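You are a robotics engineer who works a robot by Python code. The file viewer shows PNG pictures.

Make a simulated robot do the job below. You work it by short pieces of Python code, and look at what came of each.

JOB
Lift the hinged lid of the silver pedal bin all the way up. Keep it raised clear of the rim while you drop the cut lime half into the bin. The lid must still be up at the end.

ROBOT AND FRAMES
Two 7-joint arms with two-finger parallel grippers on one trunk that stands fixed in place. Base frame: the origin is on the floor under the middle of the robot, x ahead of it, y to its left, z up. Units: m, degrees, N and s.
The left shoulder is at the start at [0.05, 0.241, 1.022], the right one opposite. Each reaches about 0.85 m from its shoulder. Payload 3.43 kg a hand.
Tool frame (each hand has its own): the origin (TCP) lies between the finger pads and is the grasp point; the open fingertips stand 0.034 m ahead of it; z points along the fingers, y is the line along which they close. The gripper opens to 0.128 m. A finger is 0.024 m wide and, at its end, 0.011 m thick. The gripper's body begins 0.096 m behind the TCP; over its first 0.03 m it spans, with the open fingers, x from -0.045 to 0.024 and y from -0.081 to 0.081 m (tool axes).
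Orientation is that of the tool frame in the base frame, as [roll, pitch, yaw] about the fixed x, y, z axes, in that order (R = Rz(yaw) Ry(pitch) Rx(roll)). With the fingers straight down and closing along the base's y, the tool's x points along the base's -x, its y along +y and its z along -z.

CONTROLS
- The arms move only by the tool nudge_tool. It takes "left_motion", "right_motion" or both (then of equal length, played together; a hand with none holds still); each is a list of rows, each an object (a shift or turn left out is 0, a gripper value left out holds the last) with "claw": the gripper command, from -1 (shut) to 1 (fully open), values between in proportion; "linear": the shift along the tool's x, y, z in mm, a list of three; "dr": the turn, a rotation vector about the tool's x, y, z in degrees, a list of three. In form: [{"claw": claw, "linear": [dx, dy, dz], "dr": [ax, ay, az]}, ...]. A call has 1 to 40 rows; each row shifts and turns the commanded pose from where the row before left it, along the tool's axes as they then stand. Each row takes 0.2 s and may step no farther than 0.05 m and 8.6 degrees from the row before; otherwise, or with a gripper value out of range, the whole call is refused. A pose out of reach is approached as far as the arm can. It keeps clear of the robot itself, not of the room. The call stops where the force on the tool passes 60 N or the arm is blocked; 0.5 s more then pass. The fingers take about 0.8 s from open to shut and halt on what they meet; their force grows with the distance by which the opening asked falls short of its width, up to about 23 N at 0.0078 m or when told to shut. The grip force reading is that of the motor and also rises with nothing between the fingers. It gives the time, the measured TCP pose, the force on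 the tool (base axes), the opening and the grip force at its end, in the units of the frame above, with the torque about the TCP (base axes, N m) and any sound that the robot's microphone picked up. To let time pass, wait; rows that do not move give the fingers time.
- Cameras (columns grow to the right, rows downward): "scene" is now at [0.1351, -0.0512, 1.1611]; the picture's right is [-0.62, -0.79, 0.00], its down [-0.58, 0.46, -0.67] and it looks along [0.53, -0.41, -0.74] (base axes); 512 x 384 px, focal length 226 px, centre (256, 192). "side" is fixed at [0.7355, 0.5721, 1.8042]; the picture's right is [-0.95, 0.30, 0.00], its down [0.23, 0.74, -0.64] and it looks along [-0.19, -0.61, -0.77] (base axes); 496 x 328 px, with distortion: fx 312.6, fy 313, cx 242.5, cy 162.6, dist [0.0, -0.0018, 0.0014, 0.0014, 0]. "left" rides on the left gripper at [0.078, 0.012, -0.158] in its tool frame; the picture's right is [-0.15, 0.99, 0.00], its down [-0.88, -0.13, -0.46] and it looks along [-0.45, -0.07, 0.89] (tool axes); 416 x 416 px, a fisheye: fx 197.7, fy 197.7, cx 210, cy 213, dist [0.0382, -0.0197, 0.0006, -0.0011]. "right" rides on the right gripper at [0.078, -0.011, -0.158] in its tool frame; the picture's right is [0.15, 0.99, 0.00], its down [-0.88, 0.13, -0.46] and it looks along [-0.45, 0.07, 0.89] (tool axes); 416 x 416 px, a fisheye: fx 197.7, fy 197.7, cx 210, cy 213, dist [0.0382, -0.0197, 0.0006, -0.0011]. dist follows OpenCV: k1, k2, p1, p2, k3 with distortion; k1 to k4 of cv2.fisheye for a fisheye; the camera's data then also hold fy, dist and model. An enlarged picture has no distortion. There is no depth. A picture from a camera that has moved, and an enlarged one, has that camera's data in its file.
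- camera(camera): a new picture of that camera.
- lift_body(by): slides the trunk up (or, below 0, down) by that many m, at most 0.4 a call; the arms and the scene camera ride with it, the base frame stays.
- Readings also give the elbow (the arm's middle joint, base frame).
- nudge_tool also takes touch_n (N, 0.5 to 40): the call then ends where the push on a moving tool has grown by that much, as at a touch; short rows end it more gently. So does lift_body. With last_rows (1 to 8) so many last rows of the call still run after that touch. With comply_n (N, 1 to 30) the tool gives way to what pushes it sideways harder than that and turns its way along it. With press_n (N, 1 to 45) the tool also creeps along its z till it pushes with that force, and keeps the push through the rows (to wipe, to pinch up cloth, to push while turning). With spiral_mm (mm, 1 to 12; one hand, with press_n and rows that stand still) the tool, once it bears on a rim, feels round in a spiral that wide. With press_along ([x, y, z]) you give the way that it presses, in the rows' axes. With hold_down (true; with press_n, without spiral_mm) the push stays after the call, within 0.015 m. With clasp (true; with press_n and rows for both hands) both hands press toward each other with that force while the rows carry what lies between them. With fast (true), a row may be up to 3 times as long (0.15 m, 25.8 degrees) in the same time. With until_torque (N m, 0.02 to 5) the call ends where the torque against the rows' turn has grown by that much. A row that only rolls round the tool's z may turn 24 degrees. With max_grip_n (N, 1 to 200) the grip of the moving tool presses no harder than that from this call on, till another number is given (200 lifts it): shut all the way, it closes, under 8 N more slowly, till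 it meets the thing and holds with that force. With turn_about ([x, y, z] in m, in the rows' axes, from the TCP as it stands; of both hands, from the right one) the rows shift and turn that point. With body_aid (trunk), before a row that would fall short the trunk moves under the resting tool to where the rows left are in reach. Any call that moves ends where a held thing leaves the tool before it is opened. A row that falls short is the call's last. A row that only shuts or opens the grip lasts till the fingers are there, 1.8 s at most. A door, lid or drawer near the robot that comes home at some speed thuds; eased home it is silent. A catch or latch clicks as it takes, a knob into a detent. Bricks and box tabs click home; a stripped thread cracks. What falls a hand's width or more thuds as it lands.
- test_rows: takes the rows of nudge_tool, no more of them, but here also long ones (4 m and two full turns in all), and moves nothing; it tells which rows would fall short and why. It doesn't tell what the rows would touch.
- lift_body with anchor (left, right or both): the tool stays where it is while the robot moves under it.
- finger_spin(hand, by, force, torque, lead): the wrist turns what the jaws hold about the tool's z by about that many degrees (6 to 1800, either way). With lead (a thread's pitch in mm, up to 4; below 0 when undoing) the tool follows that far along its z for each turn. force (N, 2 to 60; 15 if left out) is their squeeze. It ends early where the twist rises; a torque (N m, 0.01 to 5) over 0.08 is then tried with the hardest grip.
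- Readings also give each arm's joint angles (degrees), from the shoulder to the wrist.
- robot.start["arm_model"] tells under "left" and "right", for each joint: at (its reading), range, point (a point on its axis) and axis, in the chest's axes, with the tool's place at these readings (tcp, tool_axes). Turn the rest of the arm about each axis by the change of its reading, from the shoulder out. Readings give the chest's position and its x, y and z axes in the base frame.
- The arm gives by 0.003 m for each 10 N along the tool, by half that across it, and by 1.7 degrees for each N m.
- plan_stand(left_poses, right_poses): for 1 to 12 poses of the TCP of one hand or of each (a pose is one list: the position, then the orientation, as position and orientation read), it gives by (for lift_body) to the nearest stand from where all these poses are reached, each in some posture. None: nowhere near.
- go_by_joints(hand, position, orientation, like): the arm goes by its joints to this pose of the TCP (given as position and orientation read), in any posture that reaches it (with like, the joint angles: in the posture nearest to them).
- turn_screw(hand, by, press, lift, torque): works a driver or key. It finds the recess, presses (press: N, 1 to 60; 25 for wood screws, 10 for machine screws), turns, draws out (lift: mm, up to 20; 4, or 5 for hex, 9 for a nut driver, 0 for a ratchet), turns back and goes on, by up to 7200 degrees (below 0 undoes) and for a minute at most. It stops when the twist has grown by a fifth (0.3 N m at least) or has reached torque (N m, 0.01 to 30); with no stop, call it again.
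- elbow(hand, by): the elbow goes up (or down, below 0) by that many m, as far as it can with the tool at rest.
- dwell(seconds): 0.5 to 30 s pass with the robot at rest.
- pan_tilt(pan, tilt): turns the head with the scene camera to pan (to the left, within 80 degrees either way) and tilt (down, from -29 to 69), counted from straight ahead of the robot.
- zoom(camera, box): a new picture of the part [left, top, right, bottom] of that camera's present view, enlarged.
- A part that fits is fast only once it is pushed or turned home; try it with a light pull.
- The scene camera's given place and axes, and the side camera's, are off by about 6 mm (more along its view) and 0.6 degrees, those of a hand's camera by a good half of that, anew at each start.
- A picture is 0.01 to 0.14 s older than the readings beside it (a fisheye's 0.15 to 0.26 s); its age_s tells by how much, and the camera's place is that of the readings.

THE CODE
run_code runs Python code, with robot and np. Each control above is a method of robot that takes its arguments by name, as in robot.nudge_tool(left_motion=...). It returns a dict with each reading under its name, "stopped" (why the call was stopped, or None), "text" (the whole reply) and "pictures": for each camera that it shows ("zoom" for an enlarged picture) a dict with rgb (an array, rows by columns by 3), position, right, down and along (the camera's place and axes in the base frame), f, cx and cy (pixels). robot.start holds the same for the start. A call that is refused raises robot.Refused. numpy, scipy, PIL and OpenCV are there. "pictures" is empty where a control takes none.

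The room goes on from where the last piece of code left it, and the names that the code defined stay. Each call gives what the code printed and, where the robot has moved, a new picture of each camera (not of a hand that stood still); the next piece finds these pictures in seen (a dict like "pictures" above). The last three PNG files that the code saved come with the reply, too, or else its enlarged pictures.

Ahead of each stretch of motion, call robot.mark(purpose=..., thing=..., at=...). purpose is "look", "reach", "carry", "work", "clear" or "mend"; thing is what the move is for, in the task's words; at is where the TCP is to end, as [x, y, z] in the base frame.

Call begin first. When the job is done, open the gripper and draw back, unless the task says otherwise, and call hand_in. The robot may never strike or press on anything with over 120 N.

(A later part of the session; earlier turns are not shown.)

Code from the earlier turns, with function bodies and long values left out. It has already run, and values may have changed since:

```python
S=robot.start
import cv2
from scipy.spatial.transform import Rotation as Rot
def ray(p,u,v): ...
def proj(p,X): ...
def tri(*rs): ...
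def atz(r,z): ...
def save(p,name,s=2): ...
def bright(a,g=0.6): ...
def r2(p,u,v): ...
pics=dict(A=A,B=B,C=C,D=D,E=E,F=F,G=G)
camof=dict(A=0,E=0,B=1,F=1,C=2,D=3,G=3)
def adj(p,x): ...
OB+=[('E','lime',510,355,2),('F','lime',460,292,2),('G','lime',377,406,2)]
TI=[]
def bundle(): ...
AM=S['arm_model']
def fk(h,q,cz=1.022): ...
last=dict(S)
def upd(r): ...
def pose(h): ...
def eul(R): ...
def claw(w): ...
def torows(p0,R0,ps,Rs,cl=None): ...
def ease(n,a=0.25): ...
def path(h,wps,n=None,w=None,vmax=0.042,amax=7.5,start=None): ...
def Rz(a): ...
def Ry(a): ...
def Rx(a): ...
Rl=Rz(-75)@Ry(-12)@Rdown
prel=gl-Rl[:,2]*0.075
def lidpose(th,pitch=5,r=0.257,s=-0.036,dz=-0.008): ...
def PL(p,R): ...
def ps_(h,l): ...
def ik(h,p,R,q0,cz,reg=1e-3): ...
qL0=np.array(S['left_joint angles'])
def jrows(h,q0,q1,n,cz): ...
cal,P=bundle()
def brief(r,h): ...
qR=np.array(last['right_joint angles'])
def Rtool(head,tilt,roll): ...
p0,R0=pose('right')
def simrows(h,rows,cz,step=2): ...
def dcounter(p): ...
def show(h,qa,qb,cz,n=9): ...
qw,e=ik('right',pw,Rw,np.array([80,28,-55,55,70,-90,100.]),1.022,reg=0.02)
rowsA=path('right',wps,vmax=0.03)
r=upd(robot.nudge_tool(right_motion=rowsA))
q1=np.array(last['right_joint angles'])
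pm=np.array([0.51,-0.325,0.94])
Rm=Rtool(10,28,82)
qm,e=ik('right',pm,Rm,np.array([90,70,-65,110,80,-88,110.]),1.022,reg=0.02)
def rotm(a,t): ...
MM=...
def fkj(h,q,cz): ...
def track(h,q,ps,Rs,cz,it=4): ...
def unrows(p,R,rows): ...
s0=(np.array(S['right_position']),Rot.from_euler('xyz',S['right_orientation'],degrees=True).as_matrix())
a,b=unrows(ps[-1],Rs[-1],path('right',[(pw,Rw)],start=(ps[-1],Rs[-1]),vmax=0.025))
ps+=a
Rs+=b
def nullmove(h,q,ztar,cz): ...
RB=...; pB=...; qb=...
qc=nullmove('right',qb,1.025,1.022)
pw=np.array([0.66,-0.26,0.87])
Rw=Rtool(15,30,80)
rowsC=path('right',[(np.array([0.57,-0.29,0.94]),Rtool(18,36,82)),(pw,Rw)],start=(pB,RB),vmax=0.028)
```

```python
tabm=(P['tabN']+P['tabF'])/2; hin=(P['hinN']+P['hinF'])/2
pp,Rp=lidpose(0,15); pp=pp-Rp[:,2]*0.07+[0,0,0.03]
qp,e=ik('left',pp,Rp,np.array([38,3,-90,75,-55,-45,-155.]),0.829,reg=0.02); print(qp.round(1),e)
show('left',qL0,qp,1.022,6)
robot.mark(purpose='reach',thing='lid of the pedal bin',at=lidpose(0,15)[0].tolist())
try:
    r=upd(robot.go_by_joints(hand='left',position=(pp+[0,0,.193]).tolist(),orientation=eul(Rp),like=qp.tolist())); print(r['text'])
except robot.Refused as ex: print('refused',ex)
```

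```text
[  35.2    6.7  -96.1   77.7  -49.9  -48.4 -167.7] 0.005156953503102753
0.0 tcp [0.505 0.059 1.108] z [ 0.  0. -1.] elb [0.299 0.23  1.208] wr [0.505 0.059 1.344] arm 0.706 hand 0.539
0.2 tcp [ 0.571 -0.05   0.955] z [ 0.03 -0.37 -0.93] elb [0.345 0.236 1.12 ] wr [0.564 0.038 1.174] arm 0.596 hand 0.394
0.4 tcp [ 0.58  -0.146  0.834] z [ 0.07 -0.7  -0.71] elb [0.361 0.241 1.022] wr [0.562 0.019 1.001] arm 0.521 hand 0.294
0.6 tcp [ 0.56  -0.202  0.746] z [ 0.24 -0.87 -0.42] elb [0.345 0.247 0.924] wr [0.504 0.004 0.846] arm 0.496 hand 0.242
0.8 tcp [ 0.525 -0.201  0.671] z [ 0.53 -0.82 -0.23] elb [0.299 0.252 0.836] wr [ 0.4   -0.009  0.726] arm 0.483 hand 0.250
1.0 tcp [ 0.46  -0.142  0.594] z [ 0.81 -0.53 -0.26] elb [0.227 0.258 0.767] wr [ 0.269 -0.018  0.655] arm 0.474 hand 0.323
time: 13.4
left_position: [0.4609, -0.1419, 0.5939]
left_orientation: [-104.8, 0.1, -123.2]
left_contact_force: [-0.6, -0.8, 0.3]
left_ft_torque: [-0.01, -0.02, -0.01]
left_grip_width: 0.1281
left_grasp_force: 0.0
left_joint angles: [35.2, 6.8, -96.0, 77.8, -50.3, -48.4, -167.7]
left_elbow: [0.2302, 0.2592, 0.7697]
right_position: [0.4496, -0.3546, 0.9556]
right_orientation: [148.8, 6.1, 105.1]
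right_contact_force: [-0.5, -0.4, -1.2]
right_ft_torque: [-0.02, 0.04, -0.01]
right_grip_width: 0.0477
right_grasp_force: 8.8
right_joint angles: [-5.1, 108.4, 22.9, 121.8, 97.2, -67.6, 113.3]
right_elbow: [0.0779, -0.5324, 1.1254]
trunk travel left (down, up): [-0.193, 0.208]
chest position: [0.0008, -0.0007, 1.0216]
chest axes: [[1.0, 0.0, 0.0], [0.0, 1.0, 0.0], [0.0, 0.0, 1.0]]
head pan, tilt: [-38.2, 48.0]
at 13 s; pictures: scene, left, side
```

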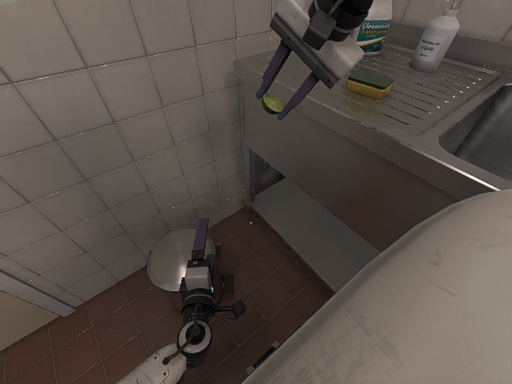

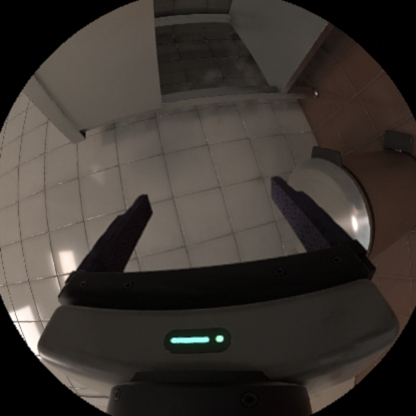

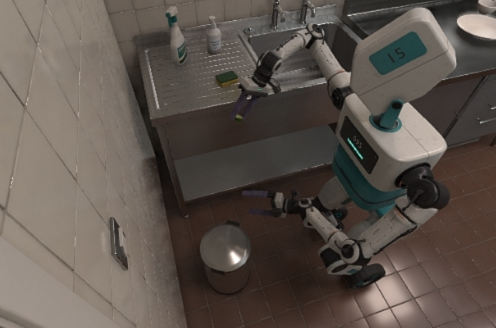

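```python
M1=robot.zoom(camera='left',box=[275,130,385,260])['pictures']['zoom']; save(bright(M1['rgb']),'A.png')
q1=np.array(last['right_joint angles'])
pm=np.array([0.51,-0.32,0.965]); Rm=Rtool(16,34,82)
qm,e=ik('right',pm,Rm,np.array([108,74,-82,113,88,-85,108.]),1.022,reg=0.02); print(qm.round(),e)
show('right',q1,qm,1.022,9)
def minclr(qa,qb,cz=1.022):
    o=[]
    for u in np.linspace(0,1,21):
        a,b,pts=fk('right',qa+(qb-qa)*u,cz)
        arm=[pts[1]+(pts[3]-pts[1])*t for t in np.linspace(0,1,8)]+[pts[3]+(pts[5]-pts[3])*t for t in np.linspace(0,1,8)]
        hand=[a+b@np.array(v) for v in([0,0,.05],[0,.04,.034],[0,-.04,.034],[-.045,.081,-.096],[-.045,-.081,-.096])]
        o.append((min(map(dcounter,arm)),min(map(dcounter,hand))))
    return np.min(o,0)
c=minclr(q1,qm); print(c); assert c[0]>0.1 and c[1]>0.06
robot.mark(purpose='carry',thing='cut lime half',at=[0.61,-0.27,0.86])
try:
    r=upd(robot.go_by_joints(hand='right',position=pm.tolist(),orientation=eul(Rm),like=qm.tolist())); brief(r,'right')
except robot.Refused as ex: print('refused',ex)
```

```text
[106.  72. -82. 111.  89. -79. 107.] 0.0010904150578498043
0.0 tcp [ 0.45  -0.355  0.956] z [ 0.53  0.05 -0.85] elb [ 0.078 -0.533  1.125] wr [ 0.326 -0.366  1.157] arm 0.198 hand 0.119
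0.12 tcp [ 0.446 -0.387  0.956] z [ 0.55  0.05 -0.84] elb [ 0.058 -0.541  1.101] wr [ 0.318 -0.4    1.154] arm 0.180 hand 0.099
0.25 tcp [ 0.446 -0.404  0.951] z [ 0.56  0.08 -0.83] elb [ 0.05  -0.547  1.075] wr [ 0.314 -0.423  1.146] arm 0.161 hand 0.086
0.38 tcp [ 0.451 -0.406  0.943] z [ 0.56  0.13 -0.82] elb [ 0.054 -0.551  1.049] wr [ 0.318 -0.435  1.136] arm 0.143 hand 0.074
0.5 tcp [ 0.46  -0.395  0.937] z [ 0.56  0.17 -0.81] elb [ 0.068 -0.551  1.029] wr [ 0.328 -0.436  1.128] arm 0.126 hand 0.068
0.62 tcp [ 0.473 -0.376  0.935] z [ 0.55  0.21 -0.81] elb [ 0.09  -0.549  1.019] wr [ 0.343 -0.426  1.126] arm 0.117 hand 0.073
0.75 tcp [ 0.487 -0.353  0.94 ] z [ 0.54  0.23 -0.81] elb [ 0.116 -0.545  1.019] wr [ 0.359 -0.407  1.131] arm 0.117 hand 0.087
0.88 tcp [ 0.499 -0.333  0.95 ] z [ 0.53  0.21 -0.82] elb [ 0.141 -0.538  1.032] wr [ 0.373 -0.383  1.143] arm 0.129 hand 0.109
1.0 tcp [ 0.51  -0.32   0.965] z [ 0.54  0.15 -0.83] elb [ 0.161 -0.529  1.056] wr [ 0.383 -0.356  1.161] arm 0.149 hand 0.133
[0.1157 0.0681]
refused it found no way there; nothing moved
at 13 s; pictures: scene, side, A.png
```

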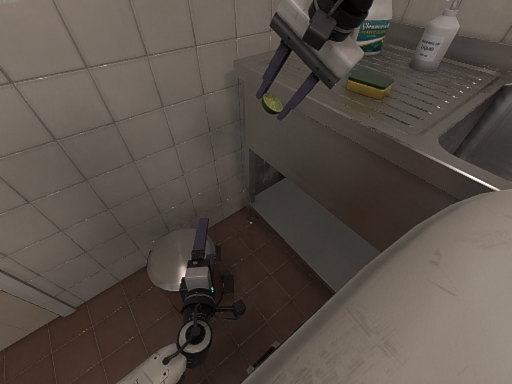

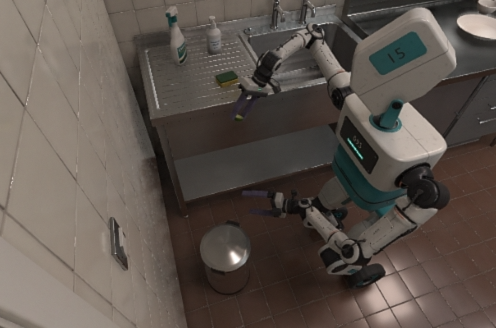

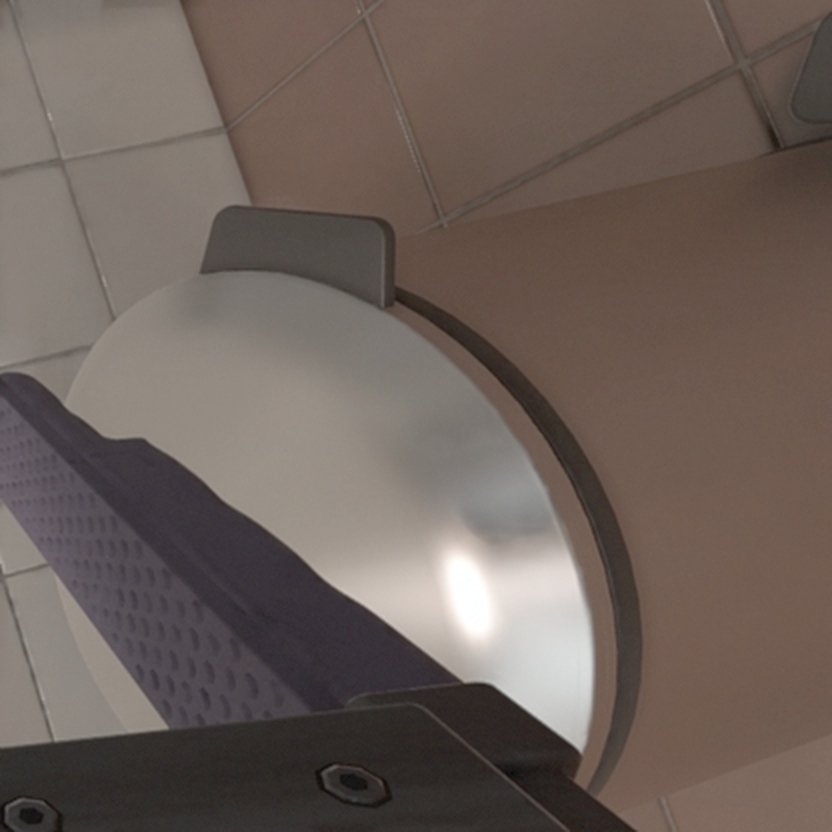

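```python
done=False
for pm,Rm,seed in (([0.485,-0.335,0.95],Rtool(20,38,84),[85,82,-62,117,90,-80,105.]),([0.47,-0.37,0.95],Rtool(18,36,82),[70,92,-48,116,92,-76,108.])):
    pm=np.array(pm); qm,e=ik('right',pm,Rm,np.array(seed),1.022,reg=0.02); c=minclr(q1,qm); print(qm.round(),e,c)
    if c[0]>0.1 and c[1]>0.06:
        try:
            r=upd(robot.go_by_joints(hand='right',position=pm.tolist(),orientation=eul(Rm),like=qm.tolist())); brief(r,'right'); done=True; break
        except robot.Refused as ex: print('refused',ex)
```

```text
[ 85.  81. -62. 118.  89. -75. 102.] 0.0011941343534432557 [0.1184 0.0732]
refused it found no way there; nothing moved
[ 72.  84. -47. 116.  91. -78.  97.] 0.0026837670969973976 [0.1186 0.0787]
None {'time': 16.8, 'right_position': [0.4695, -0.3701, 0.9493], 'right_orientation': [144.2, 4.6, 114.4], 'right_contact_force': [0.5, -0.4, -0.3], 'right_ft_torque': [-0.02, 0.01, 0.02], 'right_grip_width': 0.0477, 'right_grasp_force': 8.5, 'right_joint angles': [69.1, 84.1, -44.3, 116.5, 90.4, -78.3, 96.9], 'right_elbow': [0.0958, -0.5477, 1.0211], 'chest position': [0.0006, -0.0004, 1.023]}
at 17 s; pictures: scene, right, side
```

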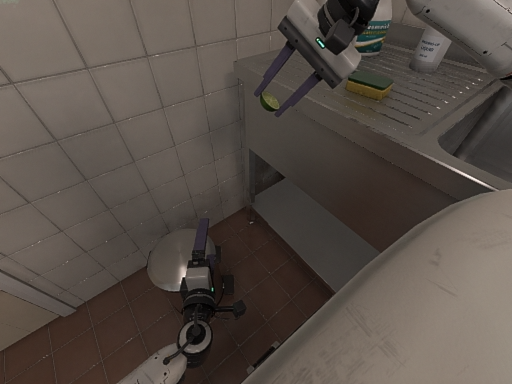

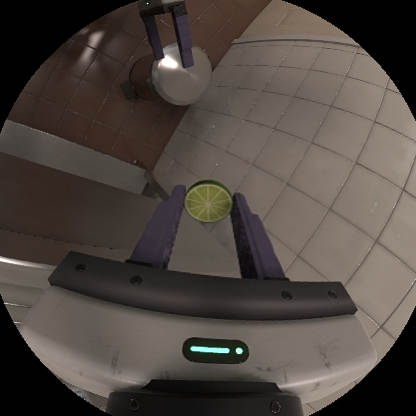

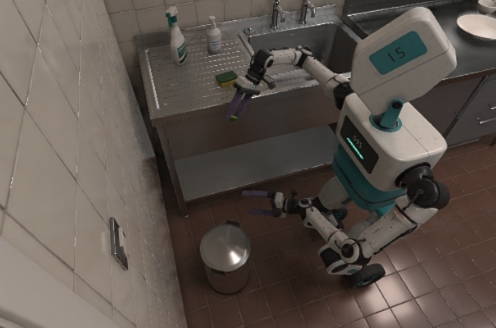

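```python
q2=np.array(last['right_joint angles'])
for pw in([0.66,-0.25,0.87],[0.66,-0.22,0.87],[0.64,-0.21,0.86]):
    pw=np.array(pw); Rw=Rtool(20,34,80)
    rowsC=path('right',[(np.array([0.58,-0.30,0.935]),Rtool(19,35,81)),(pw,Rw)],vmax=0.032)
    Q=track('right',q2,*unrows(*pose('right'),rowsC),1.022)
    print(pw,[round(dcounter(fk('right',q)[2][3]),3).item() for q in Q],Q[-1].round(),fk('right',Q[-1])[2][3],robot.test_rows(right_motion=rowsC)['text'])
pw=np.array([0.62,-0.23,0.87])
qw,e=ik('right',pw,Rw,np.array([74,28,-48,80,60,-80,90.]),1.022,reg=0.02); print(qw.round(),e)
show('right',q2,qw,1.022)
```

```text
[ 0.66 -0.25  0.87] [0.113, 0.104, 0.096, 0.092, 0.088, 0.084, 0.082, 0.083, 0.086, 0.088] [ 75.  41. -57.  81.  67. -77.  93.] [ 0.2878 -0.4335  0.9676] every row is in reach
[ 0.66 -0.22  0.87] [0.113, 0.105, 0.097, 0.092, 0.088, 0.085, 0.084, 0.085, 0.089, 0.094, 0.097] [ 75.  38. -58.  81.  65. -78.  96.] [ 0.2979 -0.4202  0.9673] every row is in reach
[ 0.64 -0.21  0.86] [0.113, 0.105, 0.097, 0.092, 0.088, 0.085, 0.082, 0.08, 0.081, 0.084, 0.086] [ 73.  40. -58.  88.  64. -78. 101.] [ 0.2899 -0.4286  0.96  ] every row is in reach
[ 66.  41. -47.  93.  61. -84.  98.] 0.004498720401709861
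0.0 tcp [ 0.469 -0.37   0.949] z [ 0.56  0.18 -0.81] elb [ 0.098 -0.548  1.019] wr [ 0.338 -0.413  1.14 ] arm 0.117 hand 0.088
0.12 tcp [ 0.493 -0.36   0.942] z [ 0.56  0.19 -0.81] elb [ 0.124 -0.542  1.008] wr [ 0.361 -0.404  1.133] arm 0.106 hand 0.085
0.25 tcp [ 0.515 -0.348  0.934] z [ 0.56  0.19 -0.81] elb [ 0.15  -0.534  0.998] wr [ 0.383 -0.393  1.125] arm 0.096 hand 0.085
0.38 tcp [ 0.537 -0.334  0.925] z [ 0.56  0.19 -0.81] elb [ 0.175 -0.524  0.987] wr [ 0.405 -0.38   1.116] arm 0.085 hand 0.088
0.5 tcp [ 0.557 -0.318  0.916] z [ 0.56  0.2  -0.81] elb [ 0.198 -0.51   0.976] wr [ 0.426 -0.364  1.106] arm 0.074 hand 0.096
0.62 tcp [ 0.576 -0.299  0.905] z [ 0.55  0.2  -0.81] elb [ 0.22  -0.495  0.966] wr [ 0.446 -0.345  1.097] arm 0.064 hand 0.108
0.75 tcp [ 0.593 -0.278  0.894] z [ 0.54  0.2  -0.82] elb [ 0.241 -0.477  0.956] wr [ 0.464 -0.324  1.086] arm 0.056 hand 0.124
0.88 tcp [ 0.607 -0.255  0.882] z [ 0.53  0.19 -0.82] elb [ 0.26  -0.457  0.946] wr [ 0.481 -0.301  1.076] arm 0.056 hand 0.145
1.0 tcp [ 0.62 -0.23  0.87] z [ 0.53  0.19 -0.83] elb [ 0.277 -0.436  0.937] wr [ 0.496 -0.275  1.066] arm 0.066 hand 0.169
at 17 s; pictures: scene, side
```

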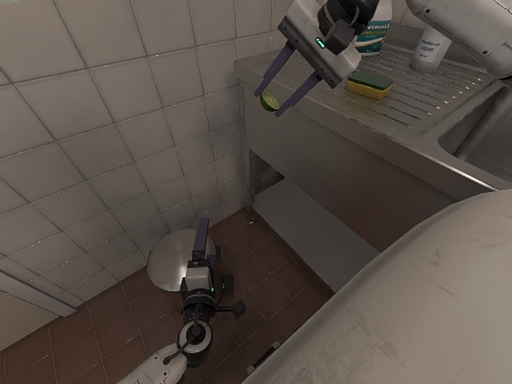

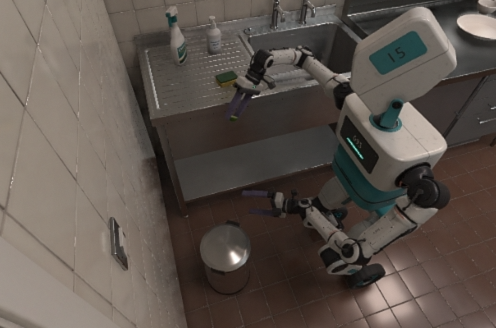

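```python
pw=np.array([0.675,-0.175,0.93]); Rw=Rtool(20,32,80)
qw,e=ik('right',pw,Rw,np.array([84,24,-55,70,60,-88,95.]),1.022,reg=0.02); c=minclr(q2,qw); print(qw.round(),e,c)
show('right',q2,qw,1.022)
rowsC=path('right',[(np.array([0.59,-0.28,0.965]),Rtool(19,35,81)),(pw,Rw)],vmax=0.032)
Q=track('right',q2,*unrows(*pose('right'),rowsC),1.022)
print([round(dcounter(fk('right',q)[2][3]),3).item() for q in Q],Q[-1].round(),fk('right',Q[-1])[2][3],robot.test_rows(right_motion=rowsC)['text'])
```

```text
[ 82.  27. -53.  71.  62. -87.  95.] 0.0008248018202121453 [0.0858 0.0876]
0.0 tcp [ 0.469 -0.37   0.949] z [ 0.56  0.18 -0.81] elb [ 0.098 -0.548  1.019] wr [ 0.338 -0.413  1.14 ] arm 0.117 hand 0.088
0.12 tcp [ 0.504 -0.36   0.95 ] z [ 0.57  0.2  -0.8 ] elb [ 0.134 -0.54   1.007] wr [ 0.37  -0.408  1.139] arm 0.105 hand 0.089
0.25 tcp [ 0.537 -0.346  0.95 ] z [ 0.57  0.22 -0.79] elb [ 0.17  -0.527  0.998] wr [ 0.403 -0.397  1.137] arm 0.096 hand 0.094
0.38 tcp [ 0.569 -0.328  0.948] z [ 0.57  0.23 -0.79] elb [ 0.204 -0.509  0.992] wr [ 0.435 -0.381  1.135] arm 0.090 hand 0.104
0.5 tcp [ 0.597 -0.304  0.945] z [ 0.56  0.23 -0.8 ] elb [ 0.236 -0.488  0.988] wr [ 0.466 -0.359  1.133] arm 0.086 hand 0.120
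0.62 tcp [ 0.623 -0.277  0.941] z [ 0.55  0.23 -0.81] elb [ 0.266 -0.462  0.986] wr [ 0.494 -0.331  1.131] arm 0.089 hand 0.141
0.75 tcp [ 0.645 -0.246  0.937] z [ 0.53  0.22 -0.82] elb [ 0.292 -0.433  0.987] wr [ 0.519 -0.298  1.131] arm 0.104 hand 0.168
0.88 tcp [ 0.662 -0.211  0.934] z [ 0.51  0.2  -0.83] elb [ 0.315 -0.4    0.99 ] wr [ 0.541 -0.26   1.13 ] arm 0.127 hand 0.200
1.0 tcp [ 0.675 -0.175  0.93 ] z [ 0.5   0.18 -0.85] elb [ 0.333 -0.365  0.995] wr [ 0.558 -0.218  1.13 ] arm 0.157 hand 0.235
[0.114, 0.106, 0.1, 0.098, 0.097, 0.099, 0.105, 0.114, 0.126, 0.141, 0.154, 0.159] [ 85.  28. -59.  71.  66. -85.  97.] [ 0.3312 -0.3723  1.0065] every row is in reach
at 17 s; pictures: scene, side
```

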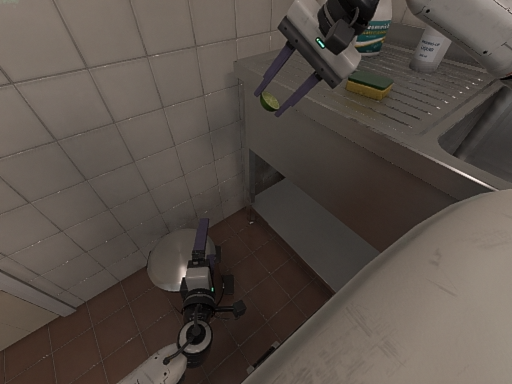

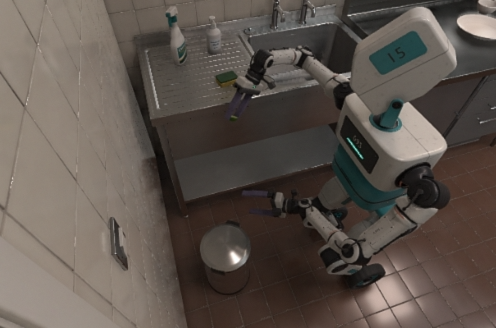

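```python
qw,e=ik('right',pw,Rw,np.array([93,29,-70,71,73,-81,100.]),1.022,reg=0.02); c=minclr(q2,qw); print(qw.round(),e,c)
assert c[0]>0.095
robot.mark(purpose='carry',thing='cut lime half',at=pw.tolist())
r=upd(robot.go_by_joints(hand='right',position=pw.tolist(),orientation=eul(Rw),like=qw.tolist())); print(r['text'])
pics['M']=M1; camof['M']=3
OB+=[('M','tabN',387,217,3),('M','tabF',220,204,3)]
for uv in[(743,63),(364,14)]:
    X=atz(r2(M1,*uv),0); print(X); TI.append(('M',round((X[0]-0.617)/0.156),round((X[1]+0.1)/0.156),*uv))
cal,P=bundle()
```

```text
[ 91.  31. -70.  71.  73. -79.  99.] 0.000603392573393492 [0.098  0.0864]
time: 19.2
left_position: [0.4609, -0.1423, 0.5939]
left_orientation: [-104.8, 0.1, -123.3]
left_contact_force: [0.1, 0.0, 0.6]
left_ft_torque: [0.03, 0.0, -0.03]
left_grip_width: 0.1281
left_grasp_force: 0.1
left_joint angles: [35.1, 6.7, -96.0, 77.5, -50.5, -48.2, -167.5]
left_elbow: [0.2259, 0.2578, 0.7655]
right_position: [0.6745, -0.1748, 0.9301]
right_orientation: [148.2, 5.2, 118.5]
right_contact_force: [0.1, -0.1, 0.2]
right_ft_torque: [-0.03, 0.0, 0.01]
right_grip_width: 0.0477
right_grasp_force: 8.6
right_joint angles: [88.7, 30.1, -66.4, 71.3, 70.8, -80.7, 98.3]
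right_elbow: [0.3286, -0.3793, 1.0213]
trunk travel left (down, up): [-0.193, 0.208]
chest position: [0.0005, -0.0003, 1.0228]
chest axes: [[1.0, 0.0001, 0.0], [-0.0001, 1.0, 0.0], [0.0, 0.0, 1.0]]
head pan, tilt: [-38.2, 48.0]
[ 0.6102 -0.2585  0.    ]
[ 0.7648 -0.4129  0.    ]
rms 0.6776593265703723 grid [ 0.6118 -0.1079  0.1549  0.0016]
[[-2.7941 -2.1103 15.9457  0.1128  0.6611 -0.4169]
 [ 0.0504  1.8428  0.7029  0.178   0.177   0.3522]
 [ 0.4251 -2.8337  2.2527  0.4754 -0.0445 -0.4717]
 [-1.1349  0.4085  2.426   0.091   0.068  -0.3284]]
centre [ 0.6162 -0.0886  0.3899] [0.0017 0.0015 0.0022]
hinF [ 0.7096 -0.0048  0.3597] [0.002  0.0016 0.0028]
hinN [0.6538 0.0319 0.3587] [0.002  0.0017 0.0029]
lime [ 0.5657 -0.5395  0.917 ] [0.0017 0.0023 0.0024]
tabF [ 0.5657 -0.228   0.3539] [0.0019 0.0016 0.0021]
tabN [ 0.5091 -0.1913  0.3544] [0.0018 0.0016 0.002 ]
at 19 s; pictures: scene, right, side
```

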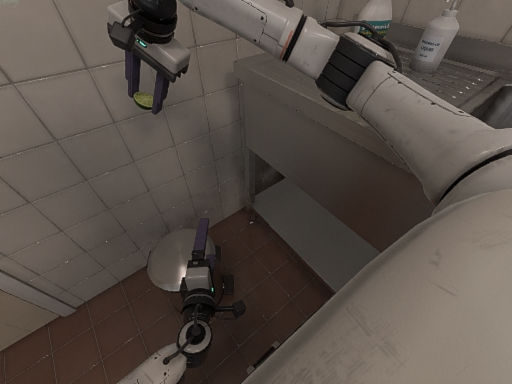

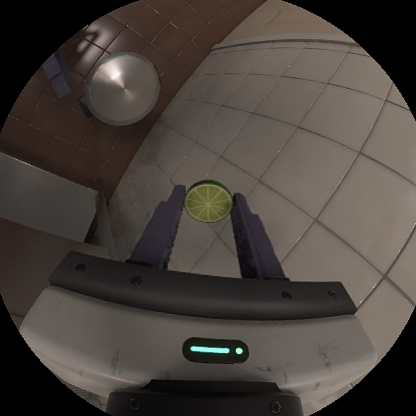

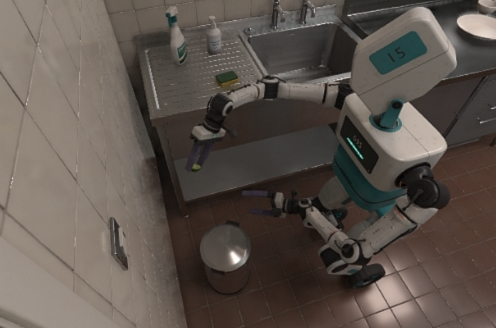

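```python
robot.mark(purpose='reach',thing='lid of the pedal bin',at=[0.512,-0.182,0.355])
r=upd(robot.lift_body(by=-0.19)); print(r['text'])
pl=robot.camera(camera='left')['pictures']['left']; print(proj(pl,[P['tabN'],P['tabF'],P['hinN']]))
M2=robot.zoom(camera='left',box=[170,120,320,270])['pictures']['zoom']; save(bright(M2['rgb']),'A.png')
print(proj(adj(M2,cal[3]),[P['tabN'],P['tabF']])*2+.5)
pr=robot.camera(camera='right')['pictures']['right']; u,v=proj(pr,P['centre'])[0]
N1=robot.zoom(camera='right',box=[int(u-70),int(v-62),int(u+70),int(v+78)])['pictures']['zoom']; save(bright(N1['rgb']),'B.png')
print(proj(adj(N1,cal[2]),[P[k] for k in('tabN','tabF','hinN','hinF','centre')])*2+.5)
```

```text
time: 22.1
left_position: [0.4598, -0.1417, 0.4035]
left_orientation: [-104.8, 0.1, -123.3]
left_contact_force: [-1.2, -0.3, -0.2]
left_ft_torque: [0.01, 0.0, 0.01]
left_grip_width: 0.1281
left_grasp_force: 0.0
left_joint angles: [35.1, 6.8, -95.9, 77.7, -50.3, -48.1, -167.7]
left_elbow: [0.2249, 0.2585, 0.5802]
right_position: [0.6761, -0.1755, 0.7407]
right_orientation: [148.2, 5.2, 118.4]
right_contact_force: [-1.1, -0.8, 0.2]
right_ft_torque: [0.02, 0.03, 0.01]
right_grip_width: 0.0477
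right_grasp_force: 8.7
right_joint angles: [89.2, 30.1, -67.0, 71.1, 71.4, -80.5, 98.3]
right_elbow: [0.3261, -0.3794, 0.835]
trunk travel left (down, up): [-0.003, 0.398]
chest position: [0.0001, -0.0003, 0.8307]
chest axes: [[1.0, 0.0, -0.0001], [0.0, 1.0, 0.0], [0.0001, 0.0, 1.0]]
head pan, tilt: [-38.2, 48.0]
[[231.4551 167.6666]
 [216.337  159.0739]
 [241.882  305.752 ]]
[[316.1821 306.3765]
 [242.1174 264.1883]]
[[468.1208 556.3103]
 [532.724  641.9548]
 [756.8747 461.147 ]
 [781.0568 545.6475]
 [663.8517 547.2816]]
at 22 s; pictures: scene, right, left, side, A.png, B.png
```

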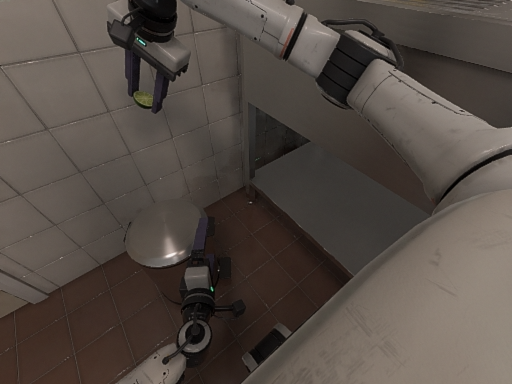

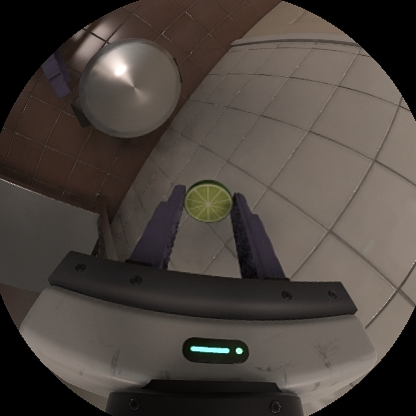

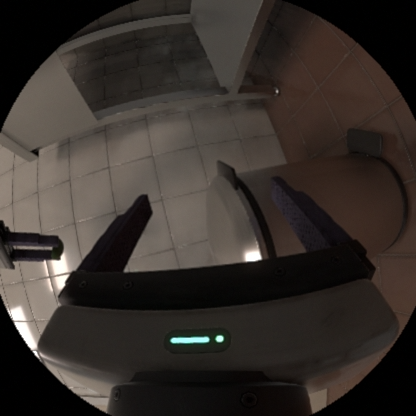

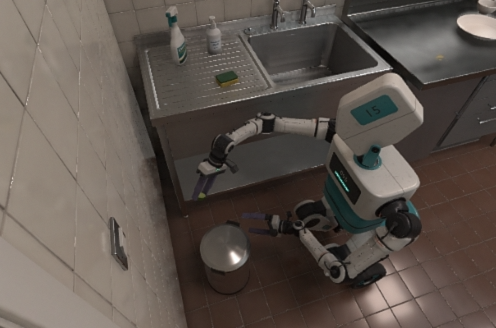

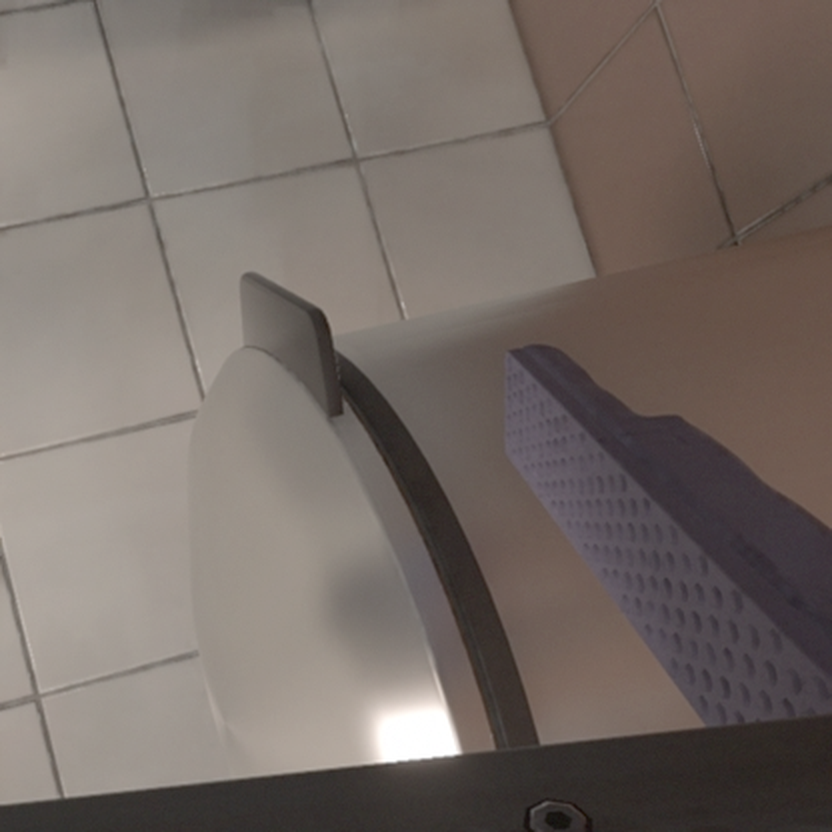

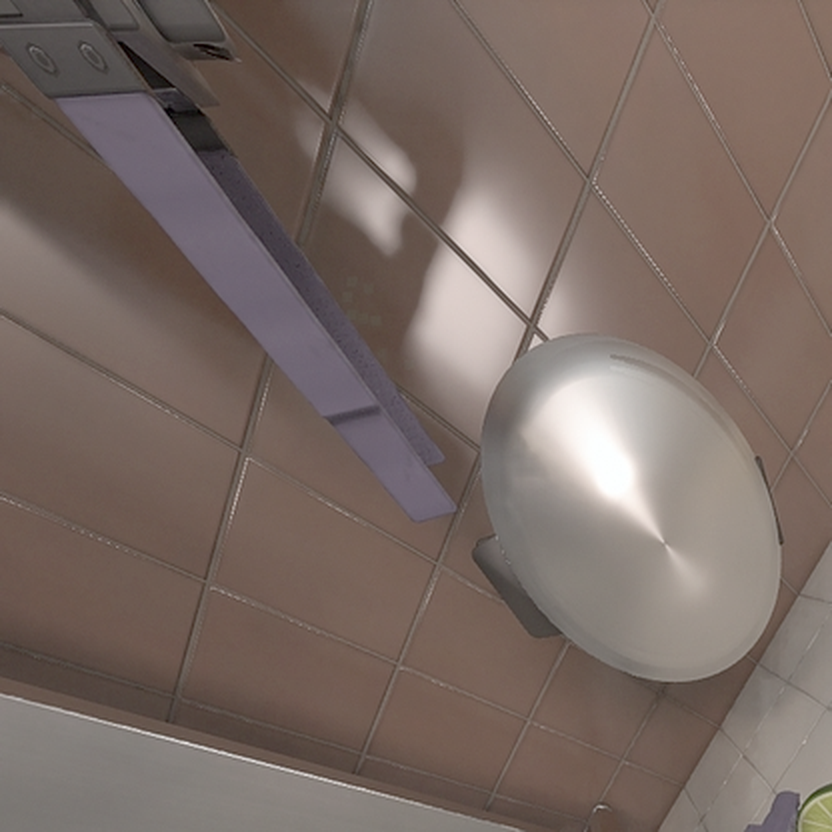

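```python
pics['M2']=M2; camof['M2']=3; pics['N']=N1; camof['N']=2
OB+=[('M2','tabN',317,308,3),('M2','tabF',241,268,3),('N','tabN',470,547,3),('N','tabF',535,641,3),('N','centre',665,543,2),('N','hinN',758,457,3),('N','hinF',781,544,3)]
cal,P=bundle()
tabm=(P['tabN']+P['tabF'])/2; hin=(P['hinN']+P['hinF'])/2; cen=P['centre']*[1,1,0]
out=tabm-hin; out[2]=0; out/=np.linalg.norm(out); ax=np.cross([0,0,1],out); Rt=np.stack([out,np.cross(ax,out),ax],1)
def loc(X): return np.array([(X-cen)@out,(X-cen)@ax,X[2],np.linalg.norm((X-cen)[:2])])
M1c,M2c=adj(M1,cal[3]),adj(M2,cal[3])
for k in('tabN','tabF','hinN','hinF'): print(k,loc(P[k]))
X,e=tri(r2(M1c,384,307),r2(M2c,331,417)); print('root top',loc(X),e)
X,e=tri(r2(M1c,394,304),r2(M2c,342,414)); print('root bot',loc(X),e)
print('edge',[loc(atz(r2(adj(N1,cal[2]),*uv),0.357))[3].round(4) for uv in[(481,450),(580,334),(670,682),(700,382)]])
print('finger',proj(M2c,[pose('left')[0]+pose('left')[1]@[x,.064,.034] for x in(.012,-.012)])*2+.5)
Bh=robot.zoom(camera='side',box=[200,250,240,278])['pictures']['zoom']
im=cv2.resize(bright(Bh['rgb'],.5),None,fx=2,fy=2,interpolation=cv2.INTER_CUBIC)
for z in(.359,.352,.345):
  for uv in proj(adj(Bh,cal[1]),[cen-out*.121+ax*s+[0,0,z] for s in(-.0335,.0335)])*2+.5: cv2.circle(im,tuple(int(round(a)) for a in uv),2,(255,0,0),-1)
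save(im,'A.png',1)
hin=cen-out*0.121+[0,0,0.353]
def LP(t,pitch=13,r=0.258): return lidpose(t,pitch,r=r,s=-0.038,dz=0.003)
ph,Rh=LP(0); print(ph)
rowsH=path('left',[(ph-Rh[:,2]*0.04+[0,0,0.006],Rh),(ph,Rh)],vmax=0.016)
for i,r_ in enumerate(rowsH): r_['claw']=claw(0.128+(0.03-0.128)*min(1,(i+1)/(len(rowsH)-1)))
arc=[LP(t) for t in np.arange(6,112,6)]
print(len(rowsH),robot.test_rows(left_motion=rowsH+torows(ph,Rh,*zip(*arc)))['text'])
```

```text
rms 0.6939007589966699 grid [ 0.6119 -0.107   0.1549  0.0019]
[[-1.8967 -0.9098 15.8986  0.1394  0.5943 -0.3526]
 [-0.7422  1.8256 -0.2916  0.162   0.1896  0.2987]
 [ 0.0434 -1.7912  2.9164  0.496   0.0294 -0.5419]
 [-0.3655  0.6396  2.822   0.0994  0.0545 -0.2897]]
centre [ 0.6164 -0.0878  0.3896] [0.0017 0.0014 0.0022]
hinF [ 0.7099 -0.0041  0.3592] [0.002  0.0015 0.0027]
hinN [0.6539 0.0328 0.3588] [0.002  0.0015 0.0028]
lime [ 0.5664 -0.5414  0.9153] [0.0016 0.0021 0.0022]
tabF [ 0.5662 -0.2273  0.3535] [0.0018 0.0014 0.0017]
tabN [ 0.5094 -0.1906  0.3537] [0.0018 0.0013 0.0017]
tabN [ 0.1443 -0.0342  0.3537  0.1483]
tabF [0.1443 0.0335 0.3535 0.1482]
hinN [-0.1216 -0.0339  0.3588  0.1263]
hinF [-0.1211  0.0332  0.3592  0.1255]
root top [ 0.1174 -0.0393  0.3545  0.1238] [0.0006, 0.0006]
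root bot [ 0.1179 -0.0401  0.3517  0.1245] [0.0007, 0.0007]
edge [np.float64(0.1244), np.float64(0.1254), np.float64(0.1243), np.float64(0.1267)]
finger [[499.7642 346.4656]
 [499.7885 452.4835]]
[ 0.5101 -0.1823  0.356 ]
7 left hand would fall short: row 3, 4, 5, 6, 7 (row 3: the arm would meet the robot's body; short by 0.005 m and 0.0 degrees; another posture of the arm reaches the last pose; with body_aid the robot looks for a place from which the rows are in reach)
at 22 s; pictures: scene, side, A.png
```

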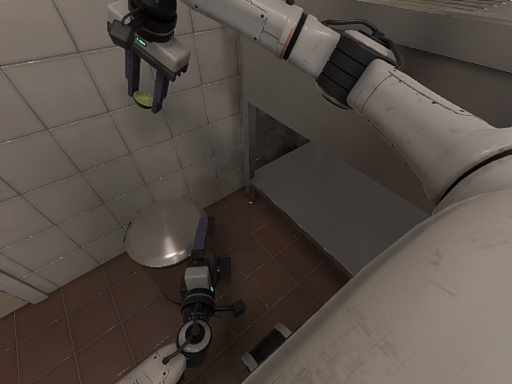

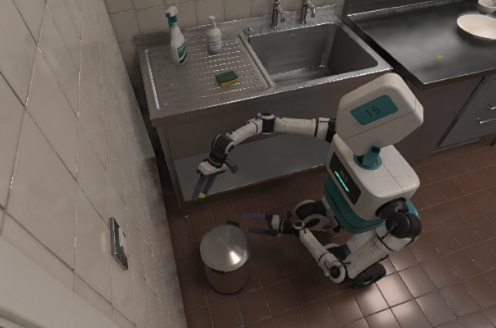

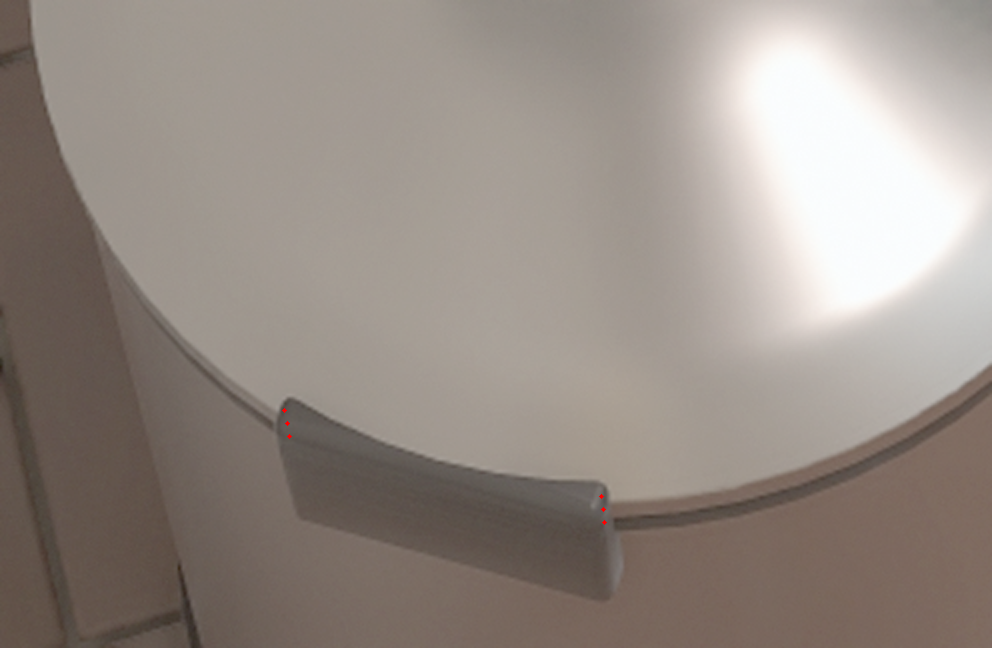

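```python
hin=cen-out*0.122+[0,0,0.355]
def LP(t,pitch=20,yaw=-10,roll=0,r=0.2605,s=-0.035,dz=-0.002,depth=0.022):
    Q=Rot.from_rotvec(-ax*np.radians(t)).as_matrix(); R=Rz(yaw)@Rt@Rx(-pitch)@Rz(-roll)
    return hin+Q@(out*r+ax*s+np.array([0,0,dz])-R[:,2]*(0.034-depth)),Q@R
for pitch in(15,18,22,26):
  for yaw in(-5,-12):
    ph,Rh=LP(0,pitch,yaw)
    rowsH=path('left',[(ph-Rh[:,2]*0.035+[0,0,0.012],Rh),(ph,Rh)],vmax=0.016)
    arc=[LP(t,pitch,yaw) for t in np.arange(6,112,6)]
    Q=track('left',last['left_joint angles'],*unrows(*pose('left'),rowsH),0.831)
    print(pitch,yaw,len(rowsH),Q[-1].round(),robot.test_rows(left_motion=rowsH+torows(ph,Rh,*zip(*arc)))['text'][:170])
```

```text
15 -5 6 [  37.   -5.  -97.   50.  -64.  -35. -147.] every row is in reach
15 -12 7 [  39.   -2.  -99.   51.  -73.  -29. -138.] every row is in reach
18 -5 6 [  38.   -4.  -96.   54.  -56.  -34. -155.] every row is in reach
18 -12 7 [  39.   -1.  -96.   54.  -65.  -26. -148.] every row is in reach
22 -5 6 [  40.   -3.  -96.   57.  -44.  -33. -165.] every row is in reach
22 -12 7 [  41.   -0.  -95.   57.  -49.  -24. -163.] every row is in reach
26 -5 7 [  46.   -4. -104.   59.  -30.  -36. -168.] every row is in reach
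26 -12 7 [  47.   -1. -103.   60.  -34.  -27. -168.] every row is in reach
at 22 s; pictures: scene, side
```

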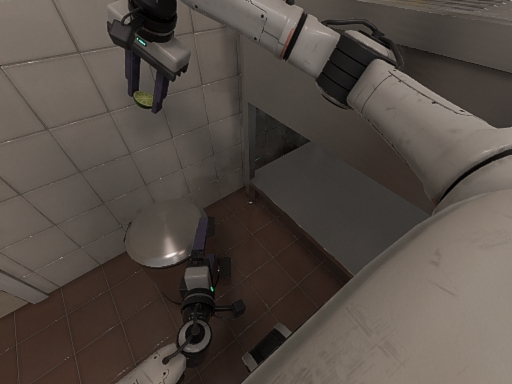

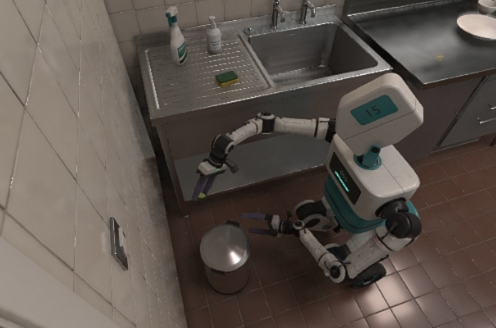

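```python
kw=dict(pitch=15,yaw=-7,dz=0.0,depth=0.024)
ph,Rh=LP(0,**kw)
rowsH=path('left',[(ph-Rh[:,2]*0.035+[0,0,0.010],Rh),(ph,Rh)],n=9)
for i,r_ in enumerate(rowsH): r_['claw']=claw(0.128+(0.022-0.128)*(i+1)/len(rowsH))
t=robot.test_rows(left_motion=rowsH)['text']; print(t); assert t.startswith('every')
robot.mark(purpose='reach',thing='lid of the pedal bin',at=ph.tolist())
r=upd(robot.nudge_tool(left_motion=rowsH)); brief(r,'left'); print(ph)
def look():
    Z=robot.zoom(camera='left',box=[160,150,270,260])['pictures']['zoom']; save(bright(Z['rgb'],.5),'A.png')
    u,v=proj(robot.camera(camera='scene')['pictures']['scene'],pose('left')[0])[0]
    Y=robot.zoom(camera='scene',box=[max(0,int(u-90)),int(v-60),int(u+70),int(v+60)])['pictures']['zoom']; save(bright(Y['rgb']),'B.png')
    return Z,Y
Z0,Y0=look()
```

```text
every row is in reach
None {'time': 24.2, 'left_position': [0.5054, -0.18, 0.3581], 'left_orientation': [-105.1, -0.3, -129.7], 'left_contact_force': [0.2, 0.0, -0.3], 'left_ft_torque': [0.02, -0.04, -0.04], 'left_grip_width': 0.0218, 'left_grasp_force': 0.1, 'left_joint angles': [38.5, -4.7, -99.3, 49.9, -65.2, -33.7, -143.7], 'left_elbow': [0.2393, 0.1965, 0.5915], 'chest position': [0.0001, -0.0003, 0.8312]}
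[ 0.5044 -0.179   0.3576]
at 24 s; pictures: scene, left, side, A.png, B.png
```

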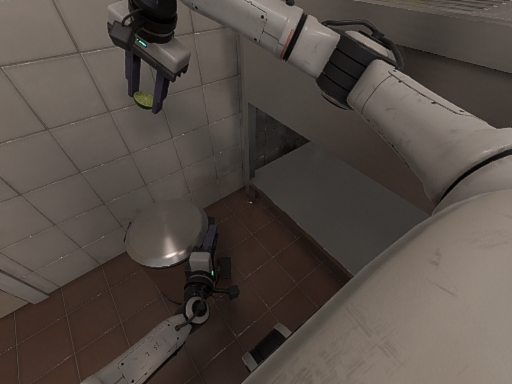

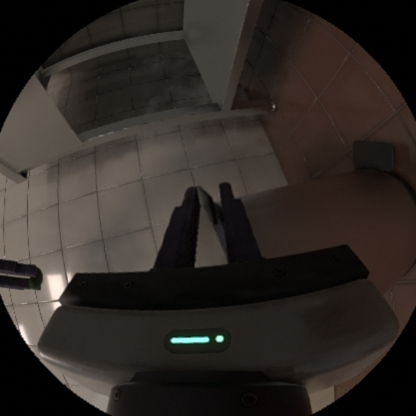

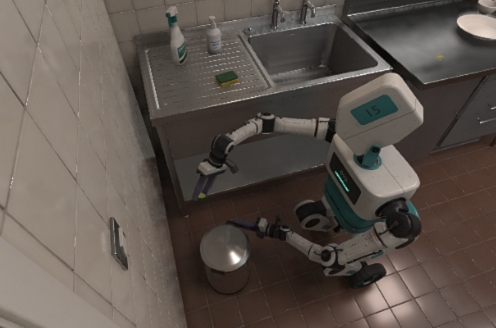

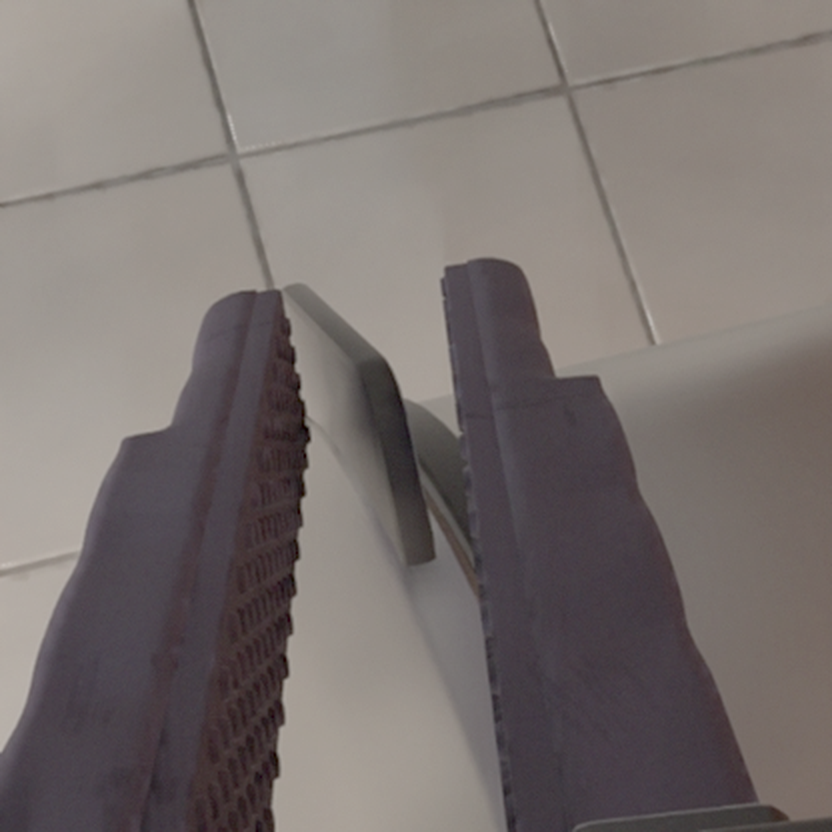

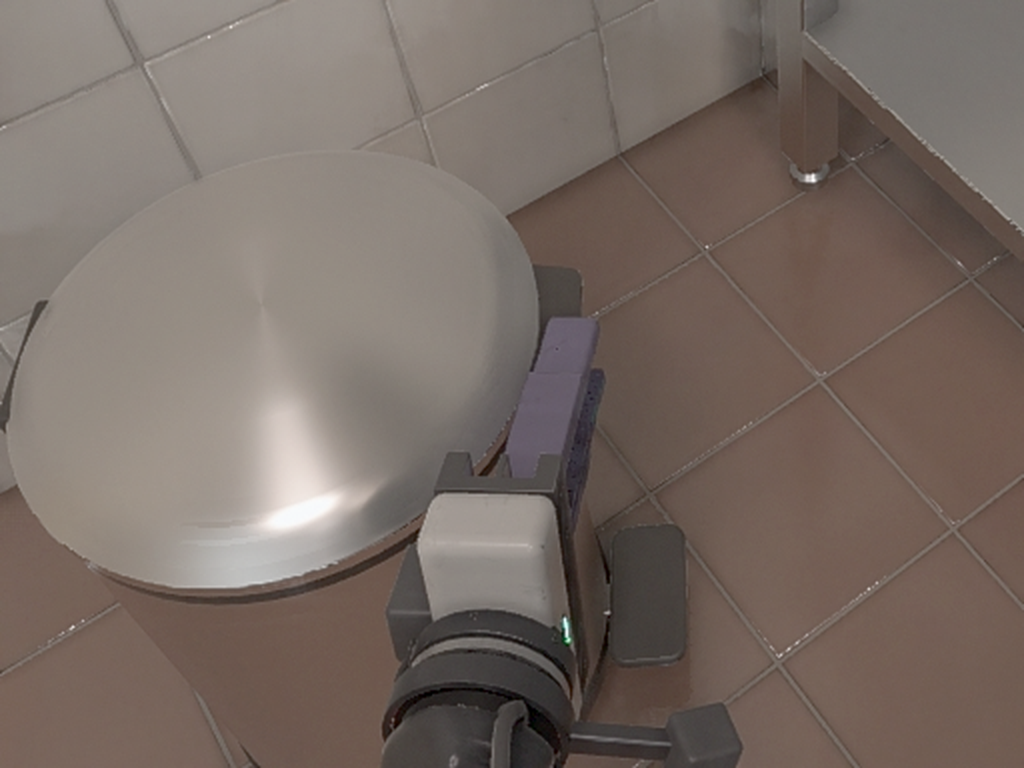

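```python
def arcrows(t0,t1,n,e=True):
    ts=t0+(t1-t0)*(ease(n) if e else np.arange(1,n+1)/n)
    return torows(*pose('left'),*zip(*[LP(t,**kw) for t in ts]))
rows=arcrows(0,56,14); t=robot.test_rows(left_motion=rows)['text']; print(t); assert t.startswith('every')
robot.mark(purpose='work',thing='lid of the pedal bin',at=LP(95,**kw)[0].tolist())
r=upd(robot.nudge_tool(left_motion=rows)); brief(r,'left'); print(LP(56,**kw)[0])
Z1,Y1=look()
B1=robot.zoom(camera='side',box=[170,185,310,300])['pictures']['zoom']; save(bright(B1['rgb']),'CD.png')
```

```text
every row is in reach
None {'time': 27.4, 'left_position': [0.5674, -0.0812, 0.5699], 'left_orientation': [-95.4, -55.2, -134.8], 'left_contact_force': [-0.1, -0.4, 0.2], 'left_ft_torque': [0.0, 0.0, -0.01], 'left_grip_width': 0.0219, 'left_grasp_force': 0.2, 'left_joint angles': [41.9, 23.4, -71.0, 89.0, -48.9, -10.4, -118.2], 'left_elbow': [0.2483, 0.3479, 0.622], 'chest position': [0.0001, -0.0003, 0.8312]}
[ 0.5676 -0.0812  0.5714]
at 27 s; pictures: scene, left, side, A.png, B.png, CD.png
```

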